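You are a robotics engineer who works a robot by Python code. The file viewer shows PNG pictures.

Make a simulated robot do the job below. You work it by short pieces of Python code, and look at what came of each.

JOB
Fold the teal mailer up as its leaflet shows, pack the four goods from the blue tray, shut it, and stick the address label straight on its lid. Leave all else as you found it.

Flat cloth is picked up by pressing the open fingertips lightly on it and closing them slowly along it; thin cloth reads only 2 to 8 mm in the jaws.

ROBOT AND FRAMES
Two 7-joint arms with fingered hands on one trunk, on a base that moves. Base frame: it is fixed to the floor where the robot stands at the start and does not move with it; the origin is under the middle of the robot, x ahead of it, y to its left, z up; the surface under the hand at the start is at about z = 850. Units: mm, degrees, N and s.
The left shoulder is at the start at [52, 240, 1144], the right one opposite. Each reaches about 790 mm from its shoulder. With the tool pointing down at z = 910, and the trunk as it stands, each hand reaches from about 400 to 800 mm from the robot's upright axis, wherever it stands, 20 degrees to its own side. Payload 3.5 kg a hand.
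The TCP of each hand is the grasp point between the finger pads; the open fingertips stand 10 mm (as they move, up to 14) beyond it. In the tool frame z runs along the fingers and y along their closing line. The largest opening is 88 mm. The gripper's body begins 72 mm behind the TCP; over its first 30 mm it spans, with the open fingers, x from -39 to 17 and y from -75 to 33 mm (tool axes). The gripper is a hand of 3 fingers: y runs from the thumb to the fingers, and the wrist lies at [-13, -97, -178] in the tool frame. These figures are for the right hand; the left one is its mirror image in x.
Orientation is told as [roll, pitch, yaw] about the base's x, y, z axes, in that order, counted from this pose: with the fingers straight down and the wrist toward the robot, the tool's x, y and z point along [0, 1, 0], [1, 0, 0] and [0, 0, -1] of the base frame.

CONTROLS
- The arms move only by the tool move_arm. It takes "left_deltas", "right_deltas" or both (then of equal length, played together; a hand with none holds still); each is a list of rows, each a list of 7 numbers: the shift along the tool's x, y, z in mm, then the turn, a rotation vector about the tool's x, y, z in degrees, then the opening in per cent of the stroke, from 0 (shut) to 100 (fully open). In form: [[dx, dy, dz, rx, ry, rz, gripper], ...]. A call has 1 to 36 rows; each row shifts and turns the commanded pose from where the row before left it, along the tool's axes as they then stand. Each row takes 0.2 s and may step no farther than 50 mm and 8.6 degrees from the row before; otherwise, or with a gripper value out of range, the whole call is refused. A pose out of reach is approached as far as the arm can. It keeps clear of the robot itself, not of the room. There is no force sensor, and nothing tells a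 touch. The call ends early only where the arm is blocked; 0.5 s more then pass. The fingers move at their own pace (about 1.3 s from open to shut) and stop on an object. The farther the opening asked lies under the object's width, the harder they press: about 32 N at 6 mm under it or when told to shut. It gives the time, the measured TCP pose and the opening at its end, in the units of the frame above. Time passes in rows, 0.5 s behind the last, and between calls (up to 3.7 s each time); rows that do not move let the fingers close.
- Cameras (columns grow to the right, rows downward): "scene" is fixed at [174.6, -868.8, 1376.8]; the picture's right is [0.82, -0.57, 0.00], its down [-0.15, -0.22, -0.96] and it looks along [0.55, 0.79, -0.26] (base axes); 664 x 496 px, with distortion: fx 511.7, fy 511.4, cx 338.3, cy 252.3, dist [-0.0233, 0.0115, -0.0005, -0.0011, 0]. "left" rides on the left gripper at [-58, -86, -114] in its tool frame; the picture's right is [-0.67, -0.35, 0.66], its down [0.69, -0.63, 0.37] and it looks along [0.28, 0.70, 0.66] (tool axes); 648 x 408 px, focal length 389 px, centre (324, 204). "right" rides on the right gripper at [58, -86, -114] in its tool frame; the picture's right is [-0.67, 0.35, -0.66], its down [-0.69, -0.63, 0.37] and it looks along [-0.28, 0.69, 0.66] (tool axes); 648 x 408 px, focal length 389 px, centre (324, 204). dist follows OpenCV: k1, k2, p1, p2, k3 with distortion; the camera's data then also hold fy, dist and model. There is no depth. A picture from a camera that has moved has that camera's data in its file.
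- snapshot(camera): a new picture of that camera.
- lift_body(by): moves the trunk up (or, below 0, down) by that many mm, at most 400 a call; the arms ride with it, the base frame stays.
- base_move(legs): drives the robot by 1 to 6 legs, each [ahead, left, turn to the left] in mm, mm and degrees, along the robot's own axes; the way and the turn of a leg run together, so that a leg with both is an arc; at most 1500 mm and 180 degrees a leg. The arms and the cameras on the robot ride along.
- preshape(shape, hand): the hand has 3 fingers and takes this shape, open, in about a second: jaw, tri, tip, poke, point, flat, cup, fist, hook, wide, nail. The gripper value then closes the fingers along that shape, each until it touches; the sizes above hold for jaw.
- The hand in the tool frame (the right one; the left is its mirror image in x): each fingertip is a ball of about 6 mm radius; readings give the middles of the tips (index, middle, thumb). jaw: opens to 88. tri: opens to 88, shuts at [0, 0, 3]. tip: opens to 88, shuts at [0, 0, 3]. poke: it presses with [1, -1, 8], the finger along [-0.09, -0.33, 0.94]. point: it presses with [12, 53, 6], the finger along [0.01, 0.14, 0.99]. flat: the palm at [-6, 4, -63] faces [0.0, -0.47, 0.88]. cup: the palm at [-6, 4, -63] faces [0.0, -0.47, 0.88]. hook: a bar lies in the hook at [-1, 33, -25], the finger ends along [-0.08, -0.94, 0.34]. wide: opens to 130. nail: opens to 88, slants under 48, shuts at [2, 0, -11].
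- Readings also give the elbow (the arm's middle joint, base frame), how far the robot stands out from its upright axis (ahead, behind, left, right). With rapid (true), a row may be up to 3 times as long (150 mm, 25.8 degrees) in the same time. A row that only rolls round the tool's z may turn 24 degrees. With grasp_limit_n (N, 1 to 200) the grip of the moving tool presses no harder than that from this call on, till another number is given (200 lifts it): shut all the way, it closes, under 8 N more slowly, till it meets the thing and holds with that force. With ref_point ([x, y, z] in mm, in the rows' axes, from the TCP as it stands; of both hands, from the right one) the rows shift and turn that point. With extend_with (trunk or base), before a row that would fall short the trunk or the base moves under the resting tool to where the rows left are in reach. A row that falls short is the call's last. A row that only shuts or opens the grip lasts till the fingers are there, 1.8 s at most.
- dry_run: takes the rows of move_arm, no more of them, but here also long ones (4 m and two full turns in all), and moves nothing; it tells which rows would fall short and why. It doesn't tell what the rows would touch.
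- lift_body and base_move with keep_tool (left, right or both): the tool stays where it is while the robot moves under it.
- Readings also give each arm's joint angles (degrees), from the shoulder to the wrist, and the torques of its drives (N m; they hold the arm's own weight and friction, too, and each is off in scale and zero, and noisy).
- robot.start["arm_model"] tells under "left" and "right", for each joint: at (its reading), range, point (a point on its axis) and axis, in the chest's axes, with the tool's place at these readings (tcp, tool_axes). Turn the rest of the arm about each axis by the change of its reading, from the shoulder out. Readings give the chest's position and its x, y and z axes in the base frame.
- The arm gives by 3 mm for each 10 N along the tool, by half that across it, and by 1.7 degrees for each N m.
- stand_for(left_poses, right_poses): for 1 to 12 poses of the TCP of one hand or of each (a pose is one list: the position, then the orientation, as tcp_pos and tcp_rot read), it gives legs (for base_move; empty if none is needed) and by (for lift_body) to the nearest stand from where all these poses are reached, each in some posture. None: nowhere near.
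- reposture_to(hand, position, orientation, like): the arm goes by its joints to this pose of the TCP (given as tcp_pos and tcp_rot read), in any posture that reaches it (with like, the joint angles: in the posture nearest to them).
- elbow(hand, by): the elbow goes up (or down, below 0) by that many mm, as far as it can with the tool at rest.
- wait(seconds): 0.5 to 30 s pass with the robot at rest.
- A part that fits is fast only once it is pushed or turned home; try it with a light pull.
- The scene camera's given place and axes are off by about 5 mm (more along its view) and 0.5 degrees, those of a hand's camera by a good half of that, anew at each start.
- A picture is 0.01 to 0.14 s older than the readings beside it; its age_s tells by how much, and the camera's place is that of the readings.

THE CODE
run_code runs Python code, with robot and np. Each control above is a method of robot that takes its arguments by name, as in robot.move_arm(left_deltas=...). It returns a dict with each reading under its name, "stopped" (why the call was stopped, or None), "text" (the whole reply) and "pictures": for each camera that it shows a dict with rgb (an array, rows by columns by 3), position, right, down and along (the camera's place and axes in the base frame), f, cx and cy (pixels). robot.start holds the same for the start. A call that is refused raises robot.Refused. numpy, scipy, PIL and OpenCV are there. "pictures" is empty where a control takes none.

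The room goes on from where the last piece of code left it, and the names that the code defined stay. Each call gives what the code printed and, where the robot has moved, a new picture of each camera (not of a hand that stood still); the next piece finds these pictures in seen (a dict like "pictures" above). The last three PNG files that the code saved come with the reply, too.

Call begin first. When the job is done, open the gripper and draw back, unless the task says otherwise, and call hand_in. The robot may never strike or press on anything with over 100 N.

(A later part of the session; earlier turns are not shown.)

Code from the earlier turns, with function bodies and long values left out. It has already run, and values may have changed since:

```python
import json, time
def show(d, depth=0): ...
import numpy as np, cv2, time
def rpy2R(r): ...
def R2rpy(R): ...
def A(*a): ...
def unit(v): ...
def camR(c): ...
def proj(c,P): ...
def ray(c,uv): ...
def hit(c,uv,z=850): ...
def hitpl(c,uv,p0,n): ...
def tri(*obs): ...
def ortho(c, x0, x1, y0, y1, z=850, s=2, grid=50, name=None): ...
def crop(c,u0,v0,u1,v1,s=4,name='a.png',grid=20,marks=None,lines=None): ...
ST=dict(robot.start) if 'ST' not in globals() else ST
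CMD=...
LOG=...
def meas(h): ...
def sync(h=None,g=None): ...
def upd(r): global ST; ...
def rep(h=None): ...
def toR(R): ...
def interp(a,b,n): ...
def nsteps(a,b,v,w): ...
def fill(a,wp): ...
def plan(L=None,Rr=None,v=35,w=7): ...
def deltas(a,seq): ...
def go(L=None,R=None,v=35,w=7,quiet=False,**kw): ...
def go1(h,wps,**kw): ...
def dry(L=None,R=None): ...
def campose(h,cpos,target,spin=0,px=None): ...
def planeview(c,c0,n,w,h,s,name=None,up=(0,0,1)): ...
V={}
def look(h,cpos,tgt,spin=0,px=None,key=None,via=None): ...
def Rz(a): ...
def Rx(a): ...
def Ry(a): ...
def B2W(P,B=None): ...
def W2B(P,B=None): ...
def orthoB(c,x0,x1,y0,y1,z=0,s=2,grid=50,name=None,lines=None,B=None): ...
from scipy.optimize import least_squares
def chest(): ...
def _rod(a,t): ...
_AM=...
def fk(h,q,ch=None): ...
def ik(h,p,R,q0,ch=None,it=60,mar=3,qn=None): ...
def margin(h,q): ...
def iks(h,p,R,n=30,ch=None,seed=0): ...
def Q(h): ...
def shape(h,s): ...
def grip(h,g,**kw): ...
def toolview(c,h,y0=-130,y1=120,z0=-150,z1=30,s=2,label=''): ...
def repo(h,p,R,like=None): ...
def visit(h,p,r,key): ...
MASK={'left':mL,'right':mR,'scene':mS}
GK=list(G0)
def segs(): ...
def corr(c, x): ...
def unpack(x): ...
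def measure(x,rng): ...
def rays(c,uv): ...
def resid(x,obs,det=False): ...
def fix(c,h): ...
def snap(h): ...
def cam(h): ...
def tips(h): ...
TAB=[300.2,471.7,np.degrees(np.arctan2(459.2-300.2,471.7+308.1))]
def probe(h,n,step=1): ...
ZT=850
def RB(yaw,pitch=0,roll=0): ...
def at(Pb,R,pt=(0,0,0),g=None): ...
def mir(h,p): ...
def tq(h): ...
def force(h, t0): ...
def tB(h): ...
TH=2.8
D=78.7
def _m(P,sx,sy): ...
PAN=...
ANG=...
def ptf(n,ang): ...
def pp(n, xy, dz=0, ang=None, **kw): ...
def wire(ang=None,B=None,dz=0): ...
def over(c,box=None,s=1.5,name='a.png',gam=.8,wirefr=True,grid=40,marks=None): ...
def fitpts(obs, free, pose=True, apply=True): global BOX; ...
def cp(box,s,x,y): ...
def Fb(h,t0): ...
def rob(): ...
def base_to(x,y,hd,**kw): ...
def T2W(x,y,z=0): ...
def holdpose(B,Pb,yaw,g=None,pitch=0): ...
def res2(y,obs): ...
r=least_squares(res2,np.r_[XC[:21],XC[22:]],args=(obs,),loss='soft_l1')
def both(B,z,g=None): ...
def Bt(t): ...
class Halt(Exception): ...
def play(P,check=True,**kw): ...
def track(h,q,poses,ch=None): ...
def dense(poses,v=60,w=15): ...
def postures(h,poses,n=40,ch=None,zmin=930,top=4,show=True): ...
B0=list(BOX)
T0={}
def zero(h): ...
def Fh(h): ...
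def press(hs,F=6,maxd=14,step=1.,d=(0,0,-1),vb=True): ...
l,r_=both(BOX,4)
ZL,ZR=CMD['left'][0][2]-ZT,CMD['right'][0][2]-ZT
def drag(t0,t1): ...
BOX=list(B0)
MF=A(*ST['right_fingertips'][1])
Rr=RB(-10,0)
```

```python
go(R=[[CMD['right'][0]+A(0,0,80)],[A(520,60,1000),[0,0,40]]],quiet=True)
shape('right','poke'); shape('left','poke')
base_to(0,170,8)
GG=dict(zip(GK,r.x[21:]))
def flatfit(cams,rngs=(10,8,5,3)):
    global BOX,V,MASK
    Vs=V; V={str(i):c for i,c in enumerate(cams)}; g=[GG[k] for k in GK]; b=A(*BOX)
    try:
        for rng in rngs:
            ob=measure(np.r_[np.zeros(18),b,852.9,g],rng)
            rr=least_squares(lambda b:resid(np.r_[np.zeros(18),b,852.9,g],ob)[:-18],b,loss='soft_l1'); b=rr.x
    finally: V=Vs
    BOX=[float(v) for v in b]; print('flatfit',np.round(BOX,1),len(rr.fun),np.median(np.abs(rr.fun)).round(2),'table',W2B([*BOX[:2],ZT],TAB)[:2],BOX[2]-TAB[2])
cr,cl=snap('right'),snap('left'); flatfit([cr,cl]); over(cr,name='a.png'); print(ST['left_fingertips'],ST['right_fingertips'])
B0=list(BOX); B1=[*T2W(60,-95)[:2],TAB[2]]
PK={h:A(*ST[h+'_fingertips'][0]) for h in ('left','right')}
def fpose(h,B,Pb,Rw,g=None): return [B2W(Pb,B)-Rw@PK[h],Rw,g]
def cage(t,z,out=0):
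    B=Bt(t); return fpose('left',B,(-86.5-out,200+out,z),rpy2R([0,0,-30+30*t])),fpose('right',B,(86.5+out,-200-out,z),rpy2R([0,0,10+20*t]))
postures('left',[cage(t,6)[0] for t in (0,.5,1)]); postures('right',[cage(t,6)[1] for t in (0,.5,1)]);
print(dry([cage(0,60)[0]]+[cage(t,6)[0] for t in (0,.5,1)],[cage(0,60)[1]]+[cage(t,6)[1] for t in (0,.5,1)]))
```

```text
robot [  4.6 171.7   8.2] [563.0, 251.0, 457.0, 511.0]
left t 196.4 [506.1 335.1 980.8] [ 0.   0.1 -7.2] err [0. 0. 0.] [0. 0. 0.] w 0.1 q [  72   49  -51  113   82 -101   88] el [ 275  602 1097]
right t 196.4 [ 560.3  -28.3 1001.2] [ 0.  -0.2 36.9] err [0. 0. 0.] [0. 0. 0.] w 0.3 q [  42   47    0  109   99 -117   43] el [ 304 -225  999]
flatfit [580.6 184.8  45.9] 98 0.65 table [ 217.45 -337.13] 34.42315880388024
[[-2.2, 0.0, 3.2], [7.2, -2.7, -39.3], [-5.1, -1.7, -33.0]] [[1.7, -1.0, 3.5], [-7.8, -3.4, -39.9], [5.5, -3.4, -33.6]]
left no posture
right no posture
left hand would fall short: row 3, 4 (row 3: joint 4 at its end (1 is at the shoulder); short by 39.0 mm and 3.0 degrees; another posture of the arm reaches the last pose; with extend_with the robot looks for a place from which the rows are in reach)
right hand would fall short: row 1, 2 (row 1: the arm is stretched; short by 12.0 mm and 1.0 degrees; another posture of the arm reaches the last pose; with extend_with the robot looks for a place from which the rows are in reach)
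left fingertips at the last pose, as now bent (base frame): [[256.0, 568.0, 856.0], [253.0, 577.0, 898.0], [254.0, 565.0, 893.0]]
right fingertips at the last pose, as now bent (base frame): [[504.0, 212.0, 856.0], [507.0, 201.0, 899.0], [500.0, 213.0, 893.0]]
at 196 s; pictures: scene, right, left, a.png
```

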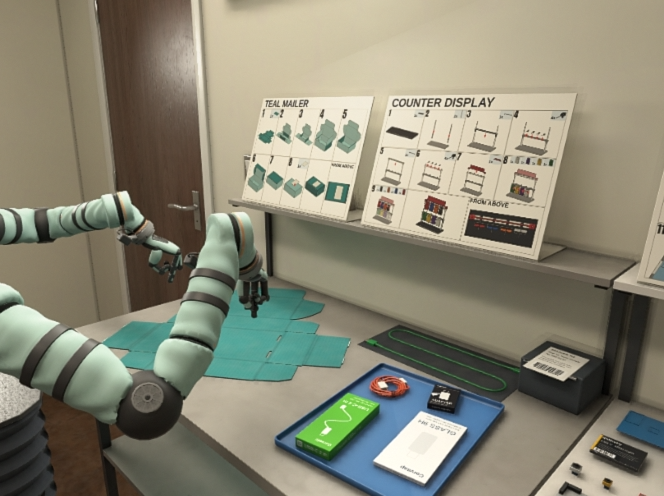

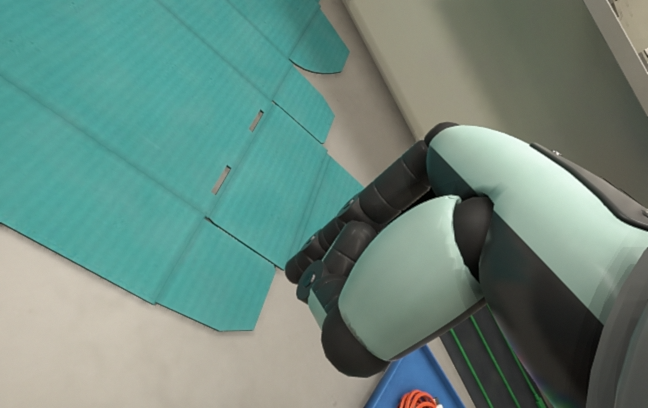

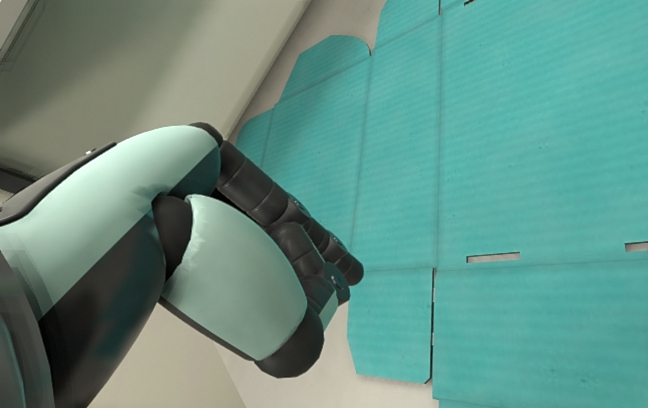

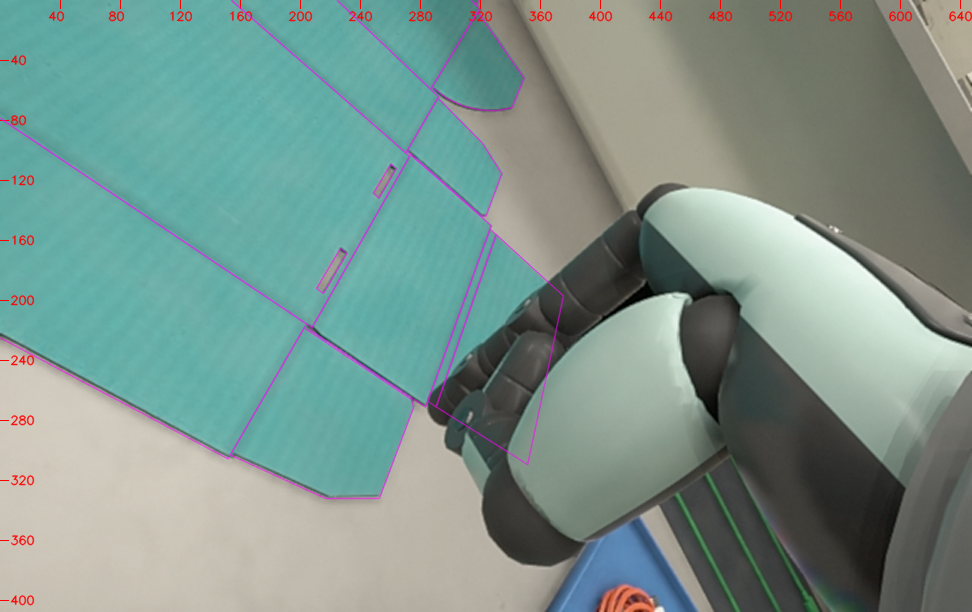

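```python
def cage(t,z,out=0):
    B=Bt(t); return fpose('left',B,(-86-out,199.5+out,z),rpy2R([0,0,-50+20*t])),fpose('right',B,(86+out,-199.5-out,z),rpy2R([0,-20,20+10*t]))
postures('left',[cage(t,6)[0] for t in (0,.5)]); postures('right',[cage(t,6)[1] for t in (0,.5,1)]);
print(dry([cage(0,60)[0]]+[cage(t,6)[0] for t in (0,.25,.5,.75,1)],[cage(0,60)[1]]+[cage(t,6)[1] for t in (0,.25,.5,.75,1)]))
```

```text
left 4 [ 44.  40. -48. 126.  71. -86.  43.] m 4 [201. 593. 964.] -> [ 15.  73. -27. 140.  73. -64.  32.] [  45.  703. 1046.]
left 3 [  42.   38.  -45.  126. -161.   89.  169.] m 3 [194. 586. 951.] -> [  10.   64.  -18.  140. -145.   75.  166.] [  30.  684. 1000.]
left 3 [  42.   38.  -45.  126. -161.   89.  169.] m 3 [194. 586. 951.] -> [  10.   64.  -18.  140. -145.   75.  166.] [  30.  684. 1000.]
left 3 [  69.   53.  -77.  127. -150.   61. -157.] m 3 [ 253.  620. 1082.] -> [  29.   84.  -45.  141. -141.   51. -169.] [  71.  714. 1104.]
right 28 [ 70.  29. -50.  43.  52. -32.  31.] m 28 [ 389.  -79. 1041.] -> [ 42.  33. -50. 116.  28. -79.  75.] [ 302. -147.  936.]
right 28 [ 73.  32. -62.  43.  56. -28.  37.] m 28 [ 395.  -83. 1057.] -> [ 49.  38. -58. 116.  28. -78.  84.] [ 328. -158.  970.]
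right 28 [ 75.  33. -69.  43.  58. -26.  41.] m 28 [ 398.  -83. 1067.] -> [ 53.  41. -63. 116.  29. -77.  90.] [ 342. -161.  991.]
right 28 [ 75.  33. -70.  43.  58. -26.  41.] m 28 [ 398.  -84. 1068.] -> [ 54.  41. -64. 116.  29. -77.  90.] [ 343. -161.  992.]
every row is in reach
left fingertips at the last pose, as now bent (base frame): [[256.0, 568.0, 856.0], [258.0, 577.0, 898.0], [253.0, 566.0, 893.0]]
right fingertips at the last pose, as now bent (base frame): [[503.0, 212.0, 856.0], [493.0, 194.0, 896.0], [489.0, 207.0, 890.0]]
at 196 s; pictures: scene
```

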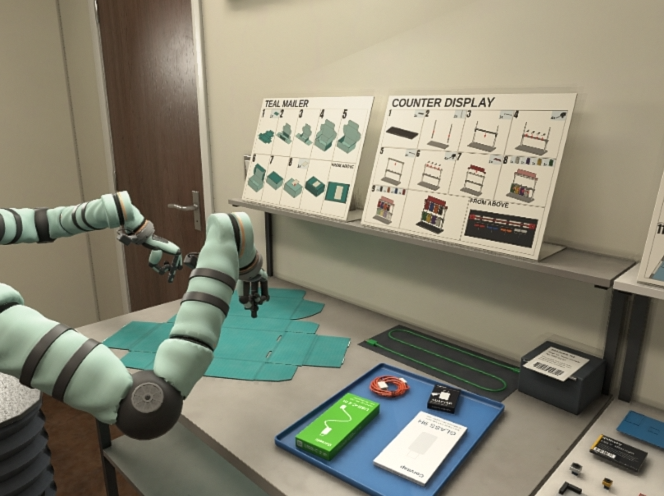

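```python
l,r_=cage(0,70,6); go([l],[r_])
l,r_=cage(0,10,6); go([l],[r_],v=15,quiet=True)
press(['left','right'],1.5)
ZL=(CMD['left'][0]+CMD['left'][1]@PK['left'])[2]-ZT; ZR=(CMD['right'][0]+CMD['right'][1]@PK['right'])[2]-ZT; print(ZL,ZR)
def slide(t0,t1):
    ts=np.linspace(t0,t1,4)
    go([cage(t,ZL,.7)[0] for t in ts],[cage(t,ZR,.7)[1] for t in ts],v=6,w=1.5); print(Fh('left'),Fh('right'))
slide(0,.2); BOX=Bt(.2); over(snap('right'),name='a.png'); print(tB('left')[0],tB('right')[0])
```

```text
left t 199.2 [371.4 262.  921.6] [ -0.2   0.1 -49.9] err [ 0.76 -0.99 -1.6 ] [-0.05  0.22  0.1 ] w 0.1 q [ 60  48 -53 132  80 -85  56] el [ 237  612 1039]
right t 199.2 [794.3 104.2 924.1] [ -0.1 -19.9  19.7] err [ 1.68 -2.16  0.47] [-0.12  0.06 -0.33] w 0.3 q [ 66  20 -11  49  40 -53  16] el [ 383  -52 1021]
press left F [0.17 1.24 1.27] cmd [-89.81 205.27  11.2 ] tips [[-90.8, 203.4, 6.3], [-81.0, 205.0, 48.8], [-93.4, 205.3, 42.5]] 
press right F [-3.33  0.87  4.01] cmd [  91.02 -206.92    5.63] tips [[93.3, -207.1, 4.5], [72.2, -207.6, 43.2], [80.0, -196.7, 37.3]] 
8.0 2.0
left t 208.1 [351.4 327.7 861.6] [  0.   -0.1 -46.1] err [ 3.21 -0.61  0.4 ] [-0.07 -0.07 -0.1 ] w 0.1 q [ 43  59 -51 135  69 -74  45] el [ 162  662 1020]
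right t 208.1 [733.7 122.6 857.5] [ -0.1 -20.2  22.1] err [-0.27 -0.89  1.87] [-0.01 -0.22  0.07] w 0.3 q [ 51  17 -12  65  34 -54  21] el [335 -64 950]
[0.14 0.89 2.51] [-1.51 -0.71  5.4 ]
[-84.59 197.7    8.4 ] [  86.34 -201.48    5.15]
at 208 s; pictures: scene, right, left, a.png
```

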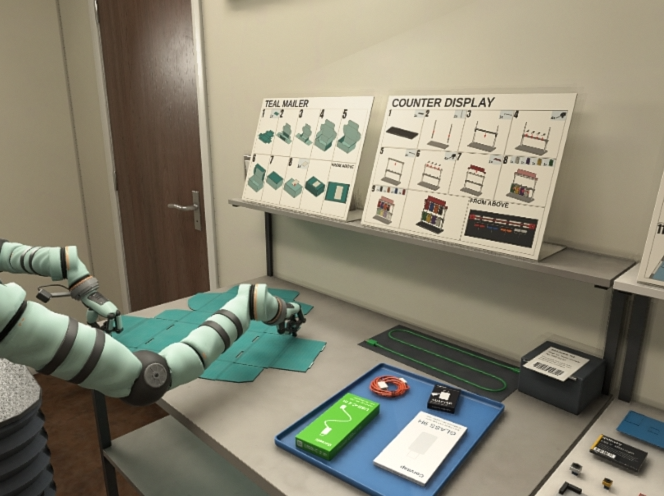

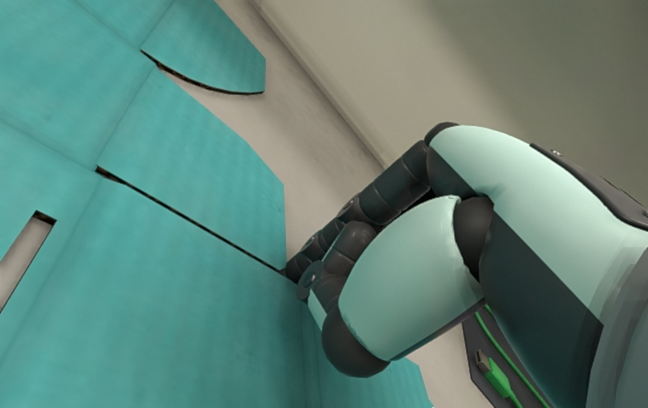

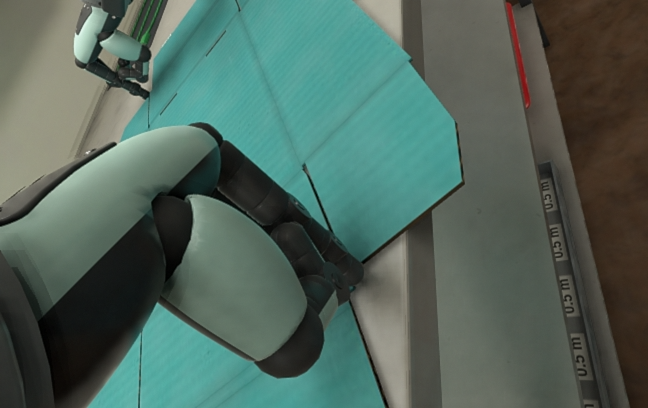

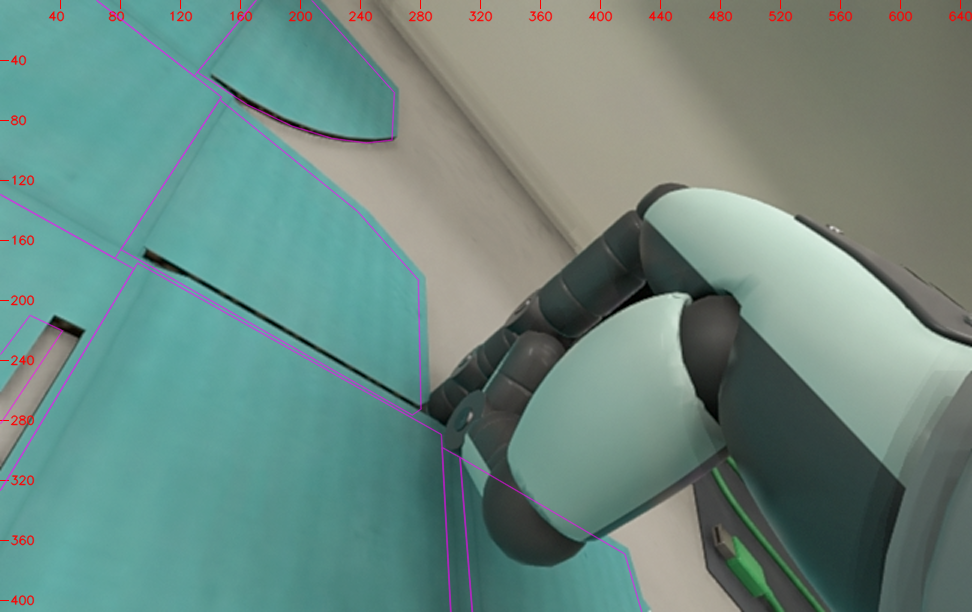

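```python
ZL,ZR=5.5,3.3
slide(.2,.45); BOX=Bt(.45); print(tB('left')[0],tB('right')[0])
slide(.45,.7); BOX=Bt(.7); print(tB('left')[0],tB('right')[0])
over(snap('right'),name='a.png',s=1);
```

```text
left t 212.5 [316.1 406.1 858.3] [  0.   0. -41.] err [ 1.45 -1.6  -0.4 ] [0. 0. 0.] w 0.1 q [ 29  77 -42 141  68 -60  39] el [  79  707 1072]
right t 212.5 [666.8 147.6 859. ] [  0.3 -19.8  24.5] err [0.69 0.46 2.07] [0.17 0.3  0.1 ] w 0.3 q [ 41  14 -13  85  32 -66  27] el [294 -70 911]
[0.12 0.25 2.61] [-0.09 -0.14  4.44]
[-86.36 199.32   6.9 ] [  88.05 -200.79    6.65]
left t 216.4 [285.8 482.8 858.7] [ -0.2  -0.1 -36. ] err [ 0.73 -1.39  0.  ] [-0.22  0.04 -0.  ] w 0.1 q [ 13  98 -35 140  65 -33  30] el [  22  718 1171]
right t 216.4 [592.9 174.2 858.4] [  0. -20.  27.] err [-1.39  0.51  1.47] [-0.  0. -0.] w 0.3 q [ 33  13 -18 101  29 -73  35] el [255 -73 888]
[ 0.22 -0.25  2.52] [-0.03 -1.27  5.88]
[-86.07 197.87   6.61] [  85.01 -198.86    6.59]
at 216 s; pictures: scene, right, left, a.png
```

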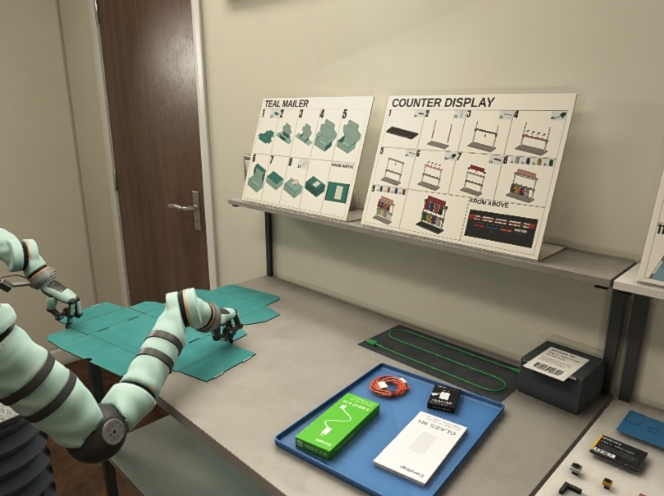

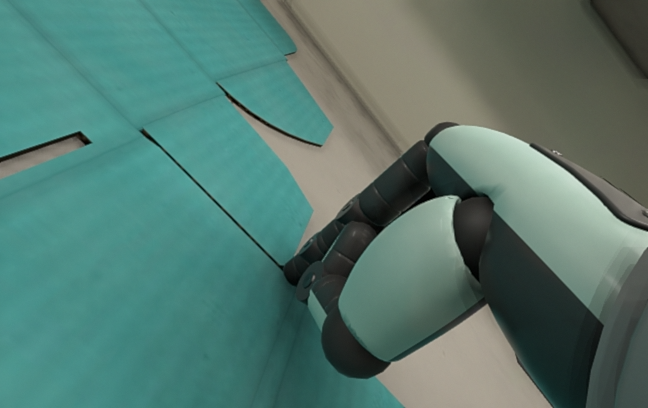

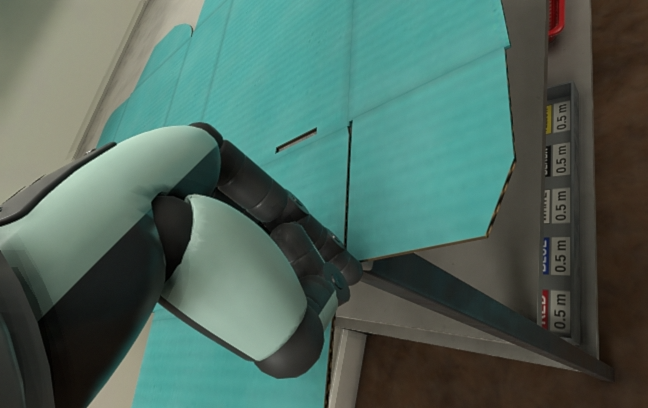

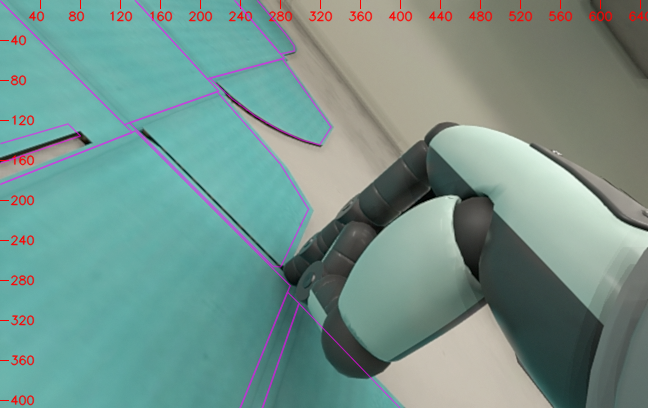

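```python
def elbow(h,by):
    r=upd(robot.elbow(hand=h,by=by)); rep(h)
elbow('right',70)
slide(.7,.97); BOX=Bt(.97); print(tB('left')[0],tB('right')[0])
l,r_=cage(.97,6,3); l2,r2=cage(.97,110,3); go([l,l2],[r_,r2],v=15)
cr,cl=snap('right'),snap('left'); flatfit([cr,cl]); over(cr,name='a.png',s=1);
```

```text
right t 217.6 [593.9 172.5 856.4] [  0. -20.  27.] err [-0.39 -1.19 -0.53] [-0.  0. -0.] w 0.3 q [ 46  36 -43 101  32 -66  64] el [ 316 -155  958]
left t 221.9 [260.8 560.  857.2] [ -0.1   0.1 -30.6] err [ 3.78 -2.88 -1.5 ] [-0.04  0.14  0.  ] w 0.1 q [  8 117 -44 135  50  -4  33] el [  16  697 1259]
right t 221.9 [513.7 203.6 857.8] [  0.  -20.2  30. ] err [ 0.88 -2.66  0.87] [ 0.1  -0.17  0.3 ] w 0.3 q [ 40  32 -46 114  28 -77  70] el [ 291 -149  931]
[ 4.9  -6.96 -7.77] [-2.94  1.34  1.75]
[-84.04 197.89   5.5 ] [  90.69 -202.87    5.17]
left t 224.0 [256.5 562.6 964. ] [ -0.1   0.1 -30.6] err [ 2.23 -2.03  0.8 ] [-0.04  0.14  0.  ] w 0.1 q [ 10 147 -43 140  38  21  48] el [  20  602 1384]
right t 224.0 [515.6 202.2 963.2] [  0.  -20.2  30. ] err [ 0.03 -2.32 -0.43] [ 0.1  -0.17  0.3 ] w 0.3 q [ 49  32 -38 122  48 -97  74] el [ 334 -134  966]
flatfit [390.1 383.8  12.4] 105 0.89 table [  70.54 -104.13] 0.871639630589792
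at 224 s; pictures: scene, right, left, a.png
```

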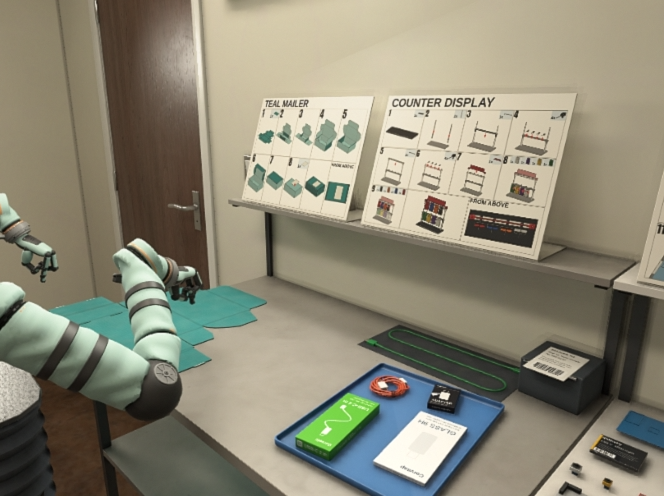

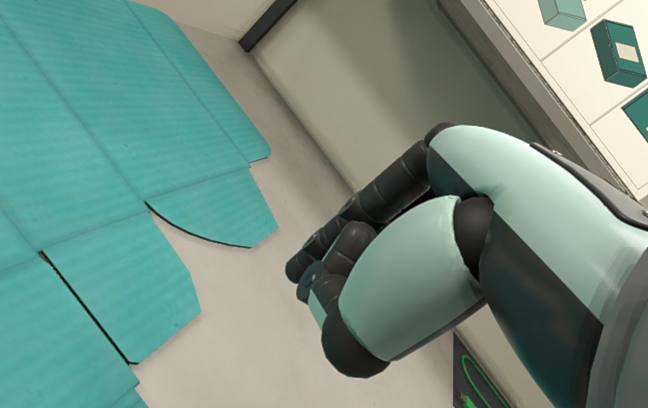

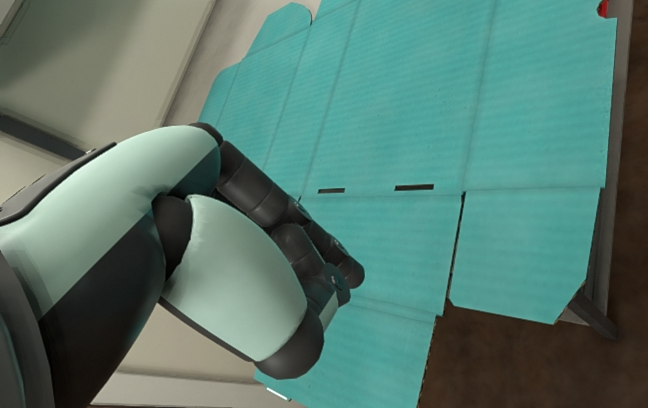

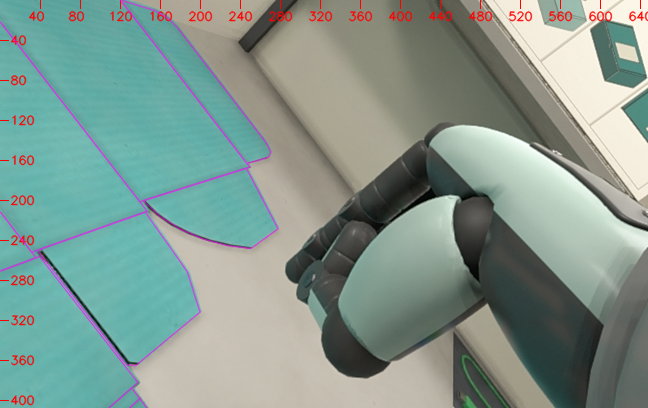

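```python
lib6=r'''
import re
def _cap(pts,r):
    out=[]; pts=np.array(pts,float); r=np.broadcast_to(r,len(pts))
    for i in range(len(pts)-1):
        n=max(2,int(np.linalg.norm(pts[i+1]-pts[i])/(0.7*min(r[i],r[i+1])))+1)
        for t in np.linspace(0,1,n): out.append([*(pts[i]+(pts[i+1]-pts[i])*t),r[i]+(r[i+1]-r[i])*t])
    return out
_J={'jaw100':([(0,-50,1),(0,-43,-16),(0,-32,-43)],[(5,49,2),(7,45,-11),(9,40,-31)],[(-9,50,3),(-9,54,-10),(-9,54,-35)]),
    'jaw0':([(0,-6,3),(0,-7,-16),(0,-22,-43)],[(5,5,3),(7,10,-11),(9,14,-30)],[(-9,5,3),(-9,13,-4),(-9,27,-25)]),
    'poke':([(6,-2,-33),(5,-15,-23),(3,-38,-43)],[(1.5,0,3.3),(4,8,-9),(7,15,-30)],[(-8,-3,-39),(-8,3,-25),(-9,28,-25)]),
    'point':([(15,29,-25),(12,8,-21),(8,-13,-40)],[(11,55,-1),(11,51,-12),(10,45,-33)],[(-8,-6,-46),(-8,-6,-32),(-9,17,-25)]),
    'nail50':([(1,-28,-11),(1,-46,-17),(0,-40,-45)],[(1,28,-11),(3,40,-17),(7,48,-37)],[(-8,-3,-40),(-8,3,-26),(-9,28,-26)]),
    'flat':([(42,43,-38),(36,26,-46),(28,4,-60)],[(10,80,-19),(10,70,-26),(10,53,-40)],[(-9,89,-15),(-9,79,-24),(-9,61,-39)]),
    'wide':([(0,-71,-12),(0,-61,-27),(0,-42,-49)],[(5,70,-12),(7,62,-23),(9,52,-40)],[(-9,70,-10),(-9,66,-22),(-9,58,-42)])}
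def handmodel(h,sh):
    if isinstance(sh,(int,float)): J=[np.array(a)*(sh/100)+np.array(b)*(1-sh/100) for a,b in zip(_J['jaw100'],_J['jaw0'])]
    else: J=[np.array(a,float) for a in _J[sh]]
    M={'thumb':_cap([*J[0],(5,-20,-72)],[6,7,9,14]),'index':_cap([*J[1],(10,27,-63)],[6,6,7,8]),'middle':_cap([*J[2],(-10,30,-66)],[6,6,7,8]),
       'palm':_cap([(6,20,-72),(0,-45,-108)],[14,17])+_cap([(-11,22,-72),(-13,-45,-108)],[13,17]),
       'wrist':_cap([(-13,-72,-142),(-13,-97,-178)],[43,42])+[[-13+37*np.cos(a),-56+26*np.sin(a),-123-26*np.sin(a),8] for a in np.linspace(0,6.28,20)],
       'cam':_cap([(62,-94,-121),(30,-72,-135)],[20,10])}
    M={k:np.array(v) for k,v in M.items()}
    if h=='left':
        for v in M.values(): v[:,0]*=-1
    return M
def _pdist(P,n,ang):
    R,t=ptf(n,ang); q=(P-t)@R; poly=np.array(PAN[n][3],float); a=poly; b=np.roll(poly,-1,0); d=b-a
    w=q[:,None,:2]-a[None]; s=np.clip((w*d).sum(-1)/(d*d).sum(-1),0,1); e=np.linalg.norm(w-s[...,None]*d,axis=-1).min(1)
    y=q[:,1:2]; c=((a[:,1]>y)!=(b[:,1]>y))&(q[:,0:1]<a[:,0]+(y-a[:,1])*d[:,0]/np.where(d[:,1]==0,1e-9,d[:,1])); ins=c.sum(1)%2==1
    return np.hypot(np.where(ins,0,e),q[:,2]-TH/2)-TH/2
def spheres(h,pose,sh,q=None,ch=None):
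    M={k:np.c_[pose[0]+v[:,:3]@toR(pose[1]).T,v[:,3]] for k,v in handmodel(h,sh).items()}
    if q is not None:
        pts=fk(h,q,ch)[2]; M['arm']=np.array(_cap([pts[5],pts[4],pts[3]],[40,48,55]))
    return M
def clear(h,pose,sh,ang=None,q=None,lim=8,ch=None,B=None):
    ang={**ANG,**(ang or {})}; out=[]
    for k,S in spheres(h,pose,sh,q,ch).items():
        P=W2B(S[:,:3],B)
        for n in PAN:
            d=(_pdist(P,n,ang)-S[:,3]).min()
            if d<lim: out.append(f'{k}-{n} {d:.0f}')
        T=W2B(S[:,:3],TAB); d=(np.linalg.norm(np.c_[np.maximum(0,-T[:,0]),np.maximum(0,T[:,1]),np.maximum(0,T[:,2]),np.maximum(0,-30-T[:,2])],axis=1)-S[:,3]).min()
        if d<lim: out.append(f'{k}-table {d:.0f}')
        d=(np.linalg.norm(np.c_[np.maximum(0,475-T[:,0]),np.maximum(0,T[:,1]),np.maximum(0,T[:,2]-270),np.maximum(0,245-T[:,2])],axis=1)-S[:,3]).min()
        if d<lim+15: out.append(f'{k}-shelf {d:.0f}')
    return out
def handgap(pl,sl,pr,sr,ql=None,qr=None,ch=None):
    best=(1e9,)
    for k,a in spheres('left',pl,sl,ql,ch).items():
        for m,b in spheres('right',pr,sr,qr,ch).items():
            d=(np.linalg.norm(a[:,None,:3]-b[None,:,:3],axis=-1)-a[:,None,3]-b[None,:,3]).min(); best=min(best,(round(float(d)),k,m))
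    return best
def chest_at(x,y,hd,dz=0): return A(x,y,0)+Rz(hd)@A(17,0,1148+dz), Rz(hd)@Ry(8.2)
def gfeat(h,q,ch):
    m=_AM[h]; t,R=ch; pts=[];axs=[];Rs=[]
    for i in range(7):
        pts.append(R@m['pt'][i]+t); axs.append(R@m['ax'][i])
        Ri=_rod(m['ax'][i],np.radians(q[i]-m['at'][i])); t=t+R@(m['pt'][i]-Ri@m['pt'][i]); R=R@Ri; Rs.append(R)
    F=np.zeros((7,21))
    for i in range(7):
        for j in range(i,7): F[i,3*j:3*j+3]=np.cross([0,0,1],axs[i])@Rs[j]
    return F
def parse(t):
    d={}
    for l in t.split('\n'):
        if ': ' in l:
            k,v=l.split(': ',1)
            try: d[k]=json.loads(v)
            except Exception: pass
    return d
def gfit():
    global GM; GM={}
    for h in ('left','right'):
        Fs=[];Ts=[];seenq=set()
        for t in LOG:
            d=parse(t)
            if h+'_joint angles' not in d: continue
            key=tuple(np.round(np.array(d[h+'_joint angles'])/3))
            if key in seenq or d[h+'_tcp_pos'][2]<875: continue
            seenq.add(key); Fs.append(gfeat(h,d[h+'_joint angles'],(A(*d['chest position']),np.array(d['chest axes']).T))); Ts.append(d[h+'_joint torques'])
        Fs=np.array(Fs);Ts=np.array(Ts); sg=A(.45,.4,.2,.2,.05,.05,.05)
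        f=lambda x:np.r_[((Fs@x[:21]*(1+x[21:28])+x[28:]-Ts)/sg).ravel(),x[:21]*.02,x[21:28]/.05,x[28:]/sg*.5]
        r=least_squares(f,np.zeros(35),loss='soft_l1'); GM[h]=r.x; print(h,len(Ts),np.median(np.abs(Fs@r.x[:21]*(1+r.x[21:28])+r.x[28:]-Ts),0))
def tres(h):
    x=GM[h]; return tq(h)-(gfeat(h,Q(h),chest())@x[:21]*(1+x[21:28])+x[28:])
def Fg(h,pt=(0,0,0),t0=0):
    p,R,pts,axs=fk(h,Q(h)); p=p+R@np.array(pt,float); J=np.cross(axs,(p-pts)/1000); w=1/A(.45,.4,.2,.2,.05,.05,.05)
    return (-np.linalg.lstsq(J*w[:,None],(tres(h)-t0)*w,rcond=None)[0])@Rz(BOX[2])
'''
open('lib6.py','w').write(lib6); exec(lib6); gfit(); print(Fg('left'),Fg('right'))
def Rb(z,y):
    z=unit(z); y=np.array(y,float); y=unit(y-z*(y@z)); return Rz(BOX[2])@np.array([np.cross(y,z),y,z]).T
FT=A(2,50,2.5)
def backpose(th,thh=None,Y=135,r=175,off=-7.5,sk=15):
    thh=np.interp(th,[0,130],[45,100]) if thh is None else thh
    P=pp('B',(D+r,Y),off,B=th); a=np.radians(thh)
    u=A(np.cos(a),0,np.sin(a)); y=A(np.sin(a),0,-np.cos(a)); z=A(0,-1,0)*np.cos(np.radians(sk))+u*np.sin(np.radians(sk))
    return at(P,Rb(z,y),FT)
hold=at((0,0,10),RB(0,-10),(0,0,0))
for th in (0,30,60,90,110,125):
    print(th,clear('left',backpose(th),100,{'B':th}),clear('right',hold,40,{'B':th}),handgap(backpose(th),100,hold,40))
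for tx,ty,hd in ((-400,0,0),(-380,100,-15),(-330,200,-30),(-400,150,-25),(-280,280,-45)):
    P=T2W(tx,ty); ch=chest_at(P[0],P[1],TAB[2]+hd); print('stand',tx,ty,hd)
    postures('left',[backpose(t) for t in (0,30,60,90,125)],n=25,ch=ch,top=1); postures('right',[hold],n=15,ch=ch,top=1)
```

```text
left 29 [0.38 0.2  0.12 0.23 0.03 0.03 0.01]
right 31 [0.31 0.13 0.05 0.19 0.02 0.03 0.04]
[-2.57  1.25  2.49] [-1.05 -0.54  0.51]
0 ['index-wL -8', 'middle-wL 5'] ['thumb-base -5', 'thumb-table -2', 'index-base 3', 'index-table 5', 'middle-base 2', 'middle-table 5'] (197, 'thumb', 'index')
30 ['index-wL -8', 'middle-wL 2'] ['thumb-base -5', 'thumb-table -2', 'index-base 3', 'index-table 5', 'middle-base 2', 'middle-table 5'] (181, 'thumb', 'index')
60 ['index-wL -7', 'middle-wL -4'] ['thumb-base -5', 'thumb-table -2', 'index-base 3', 'index-table 5', 'middle-base 2', 'middle-table 5'] (160, 'thumb', 'palm')
90 ['index-wL -7', 'middle-wL -8'] ['thumb-base -5', 'thumb-table -2', 'index-base 3', 'index-table 5', 'middle-base 2', 'middle-table 5'] (121, 'thumb', 'cam')
110 ['index-wL -8', 'middle-wL -8'] ['thumb-base -5', 'thumb-table -2', 'index-base 3', 'index-table 5', 'middle-base 2', 'middle-table 5'] (75, 'thumb', 'cam')
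125 ['index-wL -8', 'middle-wL -8'] ['thumb-base -5', 'thumb-table -2', 'index-base 3', 'index-lid -1', 'index-table 5', 'middle-base 2', 'middle-B 1', 'middle-lid -5', 'middle-table 5', 'palm-lid -5'] (53, 'thumb', 'cam')
stand -400 0 0
left 14 [  80.   31. -108.   48. -113.  -34.    3.] m 22 [ 201.  754. 1073.] -> [  42.   58.  -71.  122.  -83.  -43. -113.] [  32.  885. 1007.]
right -10 [  30.   24.  -35.  123.  142.  112. -169.] m 3 [172. 106. 891.] -> [  30.   24.  -35.  123.  142.  112. -169.] [172. 106. 891.]
stand -380 100 -15
left 3 [ 59.  47. -72.  75. -78.  -9. -70.] m 14 [ 229.  871. 1028.] -> [  55.   56.  -93.  130.  -52.  -79. -126.] [ 196.  916. 1031.]
right -11 [  22.   -0.  -16.  118.   29. -100.   38.] m 23 [ 47. 262. 856.] -> [  22.   -0.  -16.  118.   29. -100.   38.] [ 47. 262. 856.]
stand -330 200 -30
left 9 [ 49.  56. -67.  95. 141.  32.  51.] m 9 [ 315.  943. 1021.] -> [ 36.  44. -79. 132.  82.  84. -17.] [265. 922. 941.]
right 30 [ 49.  43. -51. 114.  49. -74.  64.] m 30 [ 70. 140. 986.] -> [ 49.  43. -51. 114.  49. -74.  64.] [ 70. 140. 986.]
stand -400 150 -25
left 13 [ 60.  54. -78.  77. -57. -18. -78.] m 14 [ 255.  884. 1049.] -> [  55.   57.  -93.  130.  -44.  -88. -125.] [ 235.  908. 1035.]
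right 30 [ 54.  35. -52. 105.  47. -77.  68.] m 39 [ 85. 127. 983.] -> [ 54.  35. -52. 105.  47. -77.  68.] [ 85. 127. 983.]
stand -280 280 -45
left 5 [  40.   62.  -64.  108.  -15.  -54. -109.] m 6 [ 405.  970. 1020.] -> [  41.   35.  -86.  130.  -36. -113. -145.] [366. 864. 929.]
right 30 [ 87.  48. -96. 104.  45. -35.  72.] m 40 [  60.  193. 1143.] -> [ 87.  48. -96. 104.  45. -35.  72.] [  60.  193. 1143.]
at 224 s; pictures: none, as the robot has not moved
```

```python
FD=unit([0,.8,.6]); PN=unit([0,-.6,.8])
def Rflat(f,n):
    f=unit(f); n=np.array(n,float); n=unit(n-f*(n@f)); M=np.array([f,n,np.cross(f,n)]).T; Tm=np.array([FD,PN,np.cross(FD,PN)]).T
    return Rz(BOX[2])@M@Tm.T
FLT=A(0,82,-18)
def backpose(th,Y=135,r=180,off=-12,s0=35,s1=100,tilt=6,sk=15):
    a=np.radians(np.interp(th,[0,130],[s0,s1])); b=np.radians(th)
    n=A(-np.sin(b),0,np.cos(b)); u=A(np.cos(b),0,np.sin(b))
    f=A(0,-1,0)+n*np.tan(np.radians(tilt))+u*np.tan(np.radians(sk))
    return at(pp('B',(D+r,Y),off,B=th),Rflat(f,[-np.sin(a),0,np.cos(a)]),FLT)
hold=at((-15,-10,12),RB(0,0),(0,0,0))
for th in (0,30,60,90,110,125):
    print(th,clear('left',backpose(th,s0=60),'flat',{'B':th}),clear('right',hold,40,{'B':th}),handgap(backpose(th,s0=60),'flat',hold,40))
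for tx,ty,hd in ((-400,50,-10),(-380,120,-20),(-330,200,-30),(-400,200,-30),(-300,300,-45)):
    P=T2W(tx,ty); ch=chest_at(P[0],P[1],TAB[2]+hd); print('stand',tx,ty,hd)
    postures('left',[backpose(t,s0=60) for t in (0,30,60,90,125)],n=25,ch=ch,top=1,zmin=850); postures('right',[hold],n=15,ch=ch,top=1)
```

```text
0 ['index-wL -4'] ['thumb-base 1', 'thumb-table 4', 'index-base 1', 'index-table 3', 'middle-base 0', 'middle-table 3'] (269, 'middle', 'middle')
30 ['index-wL -2'] ['thumb-base 1', 'thumb-table 4', 'index-base 1', 'index-table 3', 'middle-base 0', 'middle-table 3'] (247, 'middle', 'index')
60 ['thumb-wL 2', 'index-wL 1'] ['thumb-base 1', 'thumb-table 4', 'index-base 1', 'index-table 3', 'middle-base 0', 'middle-table 3'] (205, 'middle', 'palm')
90 ['index-wL 5', 'middle-wL 5'] ['thumb-base 1', 'thumb-table 4', 'index-base 1', 'index-table 3', 'middle-base 0', 'middle-table 3'] (160, 'middle', 'palm')
110 ['index-wL 7', 'middle-wL 3'] ['thumb-base 1', 'thumb-table 4', 'index-base 1', 'index-table 3', 'middle-base 0', 'middle-table 3'] (133, 'middle', 'wrist')
125 ['middle-wL 2'] ['thumb-base 1', 'thumb-table 4', 'index-base 1', 'index-lid 3', 'index-table 3', 'middle-base 0', 'middle-B 7', 'middle-lid -1', 'middle-table 3', 'palm-lid -3', 'wrist-lid 1', 'wrist-T 5'] (96, 'middle', 'cam')
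stand -400 50 -10
left no posture
right 2 [  93.   50. -101.  118. -161.   72. -102.] m 3 [ 257.   85. 1174.] -> [  93.   50. -101.  118. -161.   72. -102.] [ 257.   85. 1174.]
stand -380 120 -20
left no posture
right 4 [ 110.   44. -121.  114. -155.   48.  -87.] m 9 [ 210.  146. 1240.] -> [ 110.   44. -121.  114. -155.   48.  -87.] [ 210.  146. 1240.]
stand -330 200 -30
left 22 [  62.   42. -107.   46.  -89.  -91.   -7.] m 24 [ 342.  859. 1011.] -> [  90.   68. -123.  117. -110.  -65.  -73.] [ 354.  932. 1179.]
right 9 [ 103.   51. -114.  113. -152.   43. -105.] m 12 [ 154.  153. 1215.] -> [ 103.   51. -114.  113. -152.   43. -105.] [ 154.  153. 1215.]
stand -400 200 -30
left no posture
right 30 [ 60.  35. -52.  95.  65. -79.  56.] m 49 [  62.  160. 1012.] -> [ 60.  35. -52.  95.  65. -79.  56.] [  62.  160. 1012.]
stand -300 300 -45
left 20 [ 39.  52. -66.  65.  27.  66. 121.] m 20 [371. 951. 979.] -> [ 38.  71. -61. 124.  25.  28.  96.] [ 378. 1018. 1054.]
right 30 [ 58.  34. -47.  93.  73. -76.  34.] m 51 [  16.  245. 1001.] -> [ 58.  34. -47.  93.  73. -76.  34.] [  16.  245. 1001.]
at 224 s; pictures: none, as the robot has not moved
```

```python
go(R=[[A(480,100,1020),[0,0,30]]])
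p=A(400,520,1030); R=rpy2R([0,0,-10]); q,e,_=ik('left',p,R,[45,60,-30,110,90,-90,50]); print(q,e)
repo('left',p,R,q)
P=T2W(-380,280); base_to(P[0],P[1],rob()[2])
P=T2W(-300,300); base_to(P[0],P[1],TAB[2]-45)
shape('left','flat'); shape('right','jaw'); grip('right',40); print(ST['left_fingertips'])
```

```text
right t 225.2 [ 481.    99.  1020.1] [-0.1  0.  30. ] err [ 1.  -1.   0.1] [-0.09 -0.05  0.  ] w 0.3 q [  58   51  -27  127   97 -120   86] el [ 348 -202 1053]
[ 35.91  84.37 -10.83 127.23 102.26 -86.43  57.94] 0.05097554849478261
left t 227.8 [ 400.4  520.3 1030.3] [ -0.2   0.  -10. ] err [0.4 0.3 0.3] [-0.2   0.03 -0.  ] w 0.1 q [ 36  86 -11 128 102 -85  58] el [  83  715 1141]
robot [-132.4  671.6    8.5] [503.0, 251.0, 599.0, 494.0]
left t 231.3 [ 264.2 1021.4 1029.9] [-0.3  0.  -9.9] err [0. 0. 0.] [0. 0. 0.] w 0.1 q [ 36  86 -11 128 102 -85  58] el [ -57 1215 1141]
right t 231.3 [ 346.6  600.2 1021.1] [ 0.   0.2 30.1] err [0. 0. 0.] [0. 0. 0.] w 0.3 q [  58   51  -27  127   97 -120   86] el [ 215  295 1055]
robot [-51. 704. -33.] [503.0, 249.0, 598.0, 495.0]
left t 234.4 [ 474.6  705.2 1029.2] [ -0.2   0.  -51.4] err [0. 0. 0.] [0. 0. 0.] w 0.1 q [ 36  86 -11 128 102 -85  58] el [ 367 1063 1141]
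right t 234.4 [ 257.5  333.  1019.9] [  0.1   0.2 -11.4] err [0. 0. 0.] [0. 0. 0.] w 0.3 q [  58   51  -27  127   97 -120   85] el [ -39  194 1056]
[[-9.3, 78.4, -16.9], [9.1, 89.7, -16.0], [-34.3, 47.8, -38.8]]
at 238 s; pictures: scene, right, left
```

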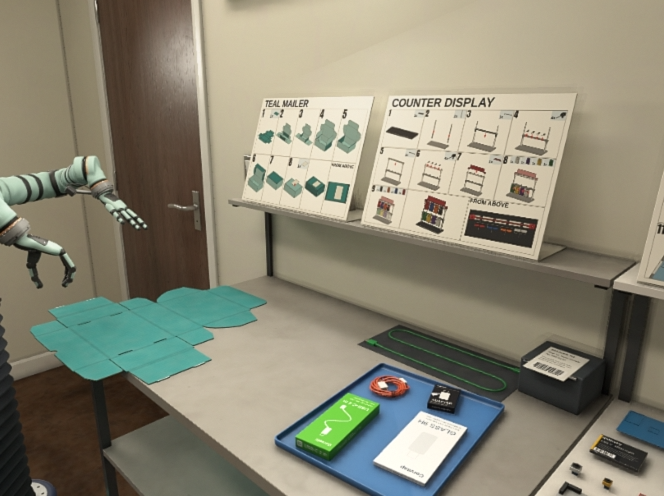

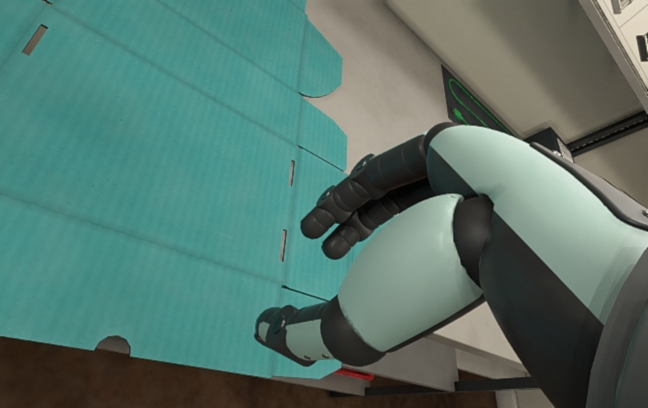

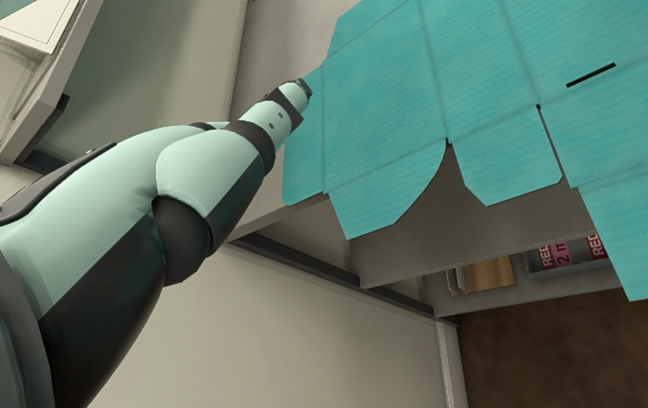

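```python
cr,cl=cam('right'),cam('left'); flatfit([cr,cl])
def bp(th,**kw): return backpose(th,s0=60,**kw)
def sh(pose,d,g=None): return [pose[0]+Rz(BOX[2])@A(*d),pose[1],g]
pre=sh(bp(0),(-20,85,170)); path=[pre,sh(bp(0),(0,85,-12)),sh(bp(0),(0,0,-12))]+[bp(t) for t in (0,30,60,90,125)]
qs=postures('left',path,n=60,zmin=850)
hold=at((-10,-10,20),RB(0,0),(0,0,0))
print(dry(R=[sh(hold,(0,0,80)),hold]))
go(R=[sh(hold,(0,0,80)),hold],v=25); press('right',9)
```

```text
flatfit [390.1 384.   12.3] 103 0.26 table [  70.55 -103.91] 0.8032109666565947
left 21 [  9.  71. -21. 107.  22.  37. 145.] m 21 [ 312. 1088. 1036.] -> [ 25.  63. -44. 123. -10.  24. 130.] [ 347. 1030. 1004.]
left 21 [ 10.  72. -22. 107.  24.  37. 143.] m 21 [ 315. 1088. 1041.] -> [ 26.  64. -44. 123.  -8.  24. 128.] [ 348. 1029. 1007.]
left 21 [ 15.  78. -31. 107.  35.  43. 132.] m 21 [ 329. 1086. 1069.] -> [ 29.  66. -49. 123.   3.  24. 118.] [ 358. 1028. 1021.]
left 20 [ 22.  83. -43. 108.  42.  48. 124.] m 20 [ 343. 1081. 1096.] -> [ 33.  68. -54. 124.  13.  25. 108.] [ 367. 1024. 1035.]
every row is in reach
right fingertips at the last pose, as now bent (base frame): [[404.0, 382.0, 867.0], [408.0, 369.0, 866.0], [359.0, 367.0, 867.0]]
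right t 240.3 [384.3 373.7 870.4] [-0.1  0.  12.4] err [1.85 1.63 0.4 ] [-0.1  -0.02  0.07] w 35.3 q [ 50  24 -31  94  70 -91  30] el [ 20 285 956]
press right F [-1.24 -0.82 11.29] cmd [-10. -10.   8.] tips [[14.2, -4.0, 10.5], [14.9, -18.4, 10.7], [-33.0, -8.6, 10.8]]
at 246 s; pictures: scene, right
```

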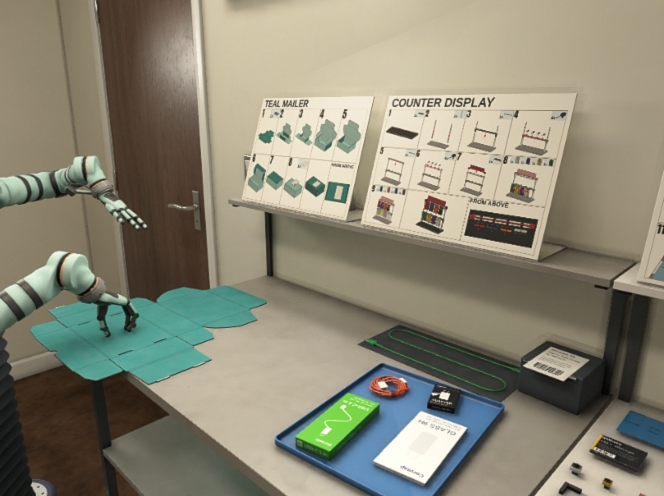

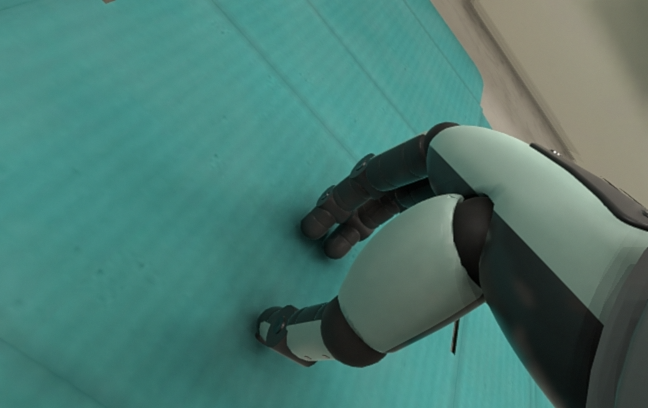

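```python
def jcheck(h,q1,shp,n=12):
    q0=Q(h); bad=[]; o='right' if h=='left' else 'left'
    for t in np.linspace(0,1,n):
        q=q0+(q1-q0)*t; p,R,pts,_=fk(h,q); c=clear(h,(p,R),shp,q=q,lim=25)
        g=handgap((p,R),shp,meas(o),50,q,Q(o)) if h=='left' else handgap(meas(o),50,(p,R),shp,Q(o),q)
        if c or g[0]<30: bad.append((round(t,2),c,g))
    return bad
q=qs[2]; b=jcheck('left',q,'flat'); print(b)
if not b:
    repo('left',pre[0],pre[1],q)
    go(L=[sh(bp(0),(0,85,-12))]); go(L=[sh(bp(0),(0,0,-12))],v=15); print(tB('left'),clear('left',meas('left'),'flat',q=Q('left'),lim=15))
```

```text
[]
Traceback (most recent call last):
  File "code44", line 11, in <module>
    repo('left',pre[0],pre[1],q)
    ~~~~^^^^^^^^^^^^^^^^^^^^^^^^
  File "code14", line 5, in repo
    r=upd(robot.reposture_to(hand=h,position=[float(x) for x in p],orientation=[float(x) for x in R2rpy(R)],**kw))
          ~~~~~~~~~~~~~~~~~~^^^^^^^^^^^^^^^^^^^^^^^^^^^^^^^^^^^^^^^^^^^^^^^^^^^^^^^^^^^^^^^^^^^^^^^^^^^^^^^^^^^^^
Refused: it found no way there; nothing moved
at 246 s; pictures: scene
```

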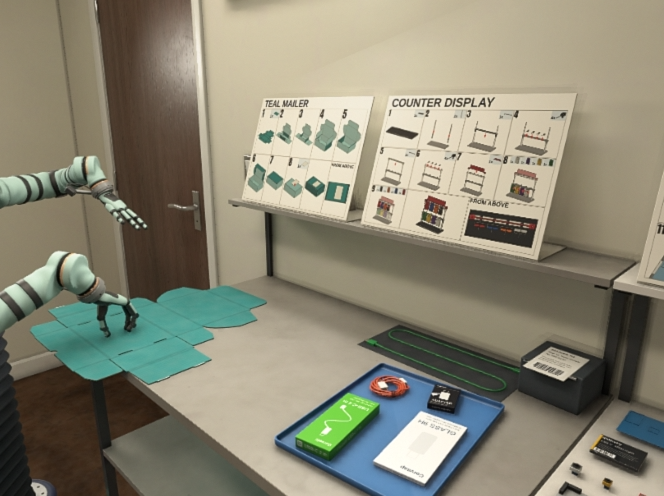

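```python
print(pre[0],R2rpy(pre[1]),Q('left'))
print(dry(L=[pre]))
for t in np.linspace(0,1,6): print(fk('left',Q('left')+(q-Q('left'))*t)[0])
for qq,pts in sorted(iks('left',pre[0],pre[1],30),key=lambda s:s[1][3][2]): print(qq.round(),pts[3].round())
```

```text
[ 501.74  676.52 1037.27] [-119.64   13.55  -31.06] [ 35.7  85.8 -10.9 128.2 102.5 -85.2  58.2]
every row is in reach
left fingertips at the last pose, as now bent (base frame): [[577.0, 653.0, 1020.0], [578.0, 641.0, 1002.0], [570.0, 693.0, 1037.0]]
[ 470.87  705.06 1032.54]
[ 492.26  657.28 1024.85]
[ 515.11  629.76 1028.96]
[ 527.1   625.31 1036.57]
[ 521.38  641.79 1040.63]
[ 499.2   675.66 1037.09]
[ 20.   4.  39. 107. 119. -88.  81.] [212. 856. 854.]
[  12.   17.   26.  107.  -93.   68. -146.] [218. 930. 861.]
[ 11.  19.  24. 107. 126. -66.  69.] [219. 939. 863.]
[ 11.  20.  24. 107. 126. -65.  69.] [220. 942. 864.]
[  11.   20.   23.  107.  -88.   64. -146.] [220. 946. 865.]
[ 10.  23.  21. 106. 128. -61.  66.] [223. 957. 869.]
[  10.   23.   21.  106.  -84.   60. -147.] [223. 959. 870.]
[  9.  25.  20. 106. 129. -58.  64.] [225. 966. 873.]
[   6.   39.    9.  106.  -58.   43. -155.] [ 245. 1023.  909.]
[  5.  41.   7. 106. 149. -41.  44.] [ 249. 1032.  917.]
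[  5.  48.   2. 106. 161. -36.  32.] [ 261. 1052.  940.]
[  5.  48.   2. 106. 161. -36.  32.] [ 261. 1052.  940.]
[  58.  -15.   90.  108.  134. -161.  118.] [257. 681. 944.]
[  58.  -15.   90.  108.  134. -161.  118.] [257. 681. 944.]
[   5.   50.    1.  106.  -34.   36. -169.] [ 264. 1055.  945.]
[   6.   64.  -12.  106. -159.  -34.   -2.] [ 294. 1081. 1003.]
[  9.  71. -21. 106.  22.  37. 145.] [ 311. 1086. 1037.]
[  14.   77.  -29.  107. -126.  -42.  -24.] [ 324. 1086. 1063.]
[ 15.  78. -31. 107.  34.  43. 133.] [ 327. 1085. 1069.]
[  19.   81.  -37.  107. -117.  -46.  -28.] [ 335. 1083. 1084.]
[  20.   82.  -40.  107. -115.  -47.  -29.] [ 337. 1082. 1089.]
[ 22.  83. -43. 107.  42.  49. 124.] [ 341. 1080. 1095.]
[  29.   86.  -53.  108. -106.  -53.  -32.] [ 350. 1074. 1113.]
[  90.   85. -131.  107.   56.   83.   99.] [ 398. 1004. 1201.]
[  98.   81. -142.  107.  -69.  -90.  -31.] [ 406.  983. 1215.]
[  99.   80. -144.  107.   58.   92.   95.] [ 407.  979. 1217.]
at 246 s; pictures: scene
```

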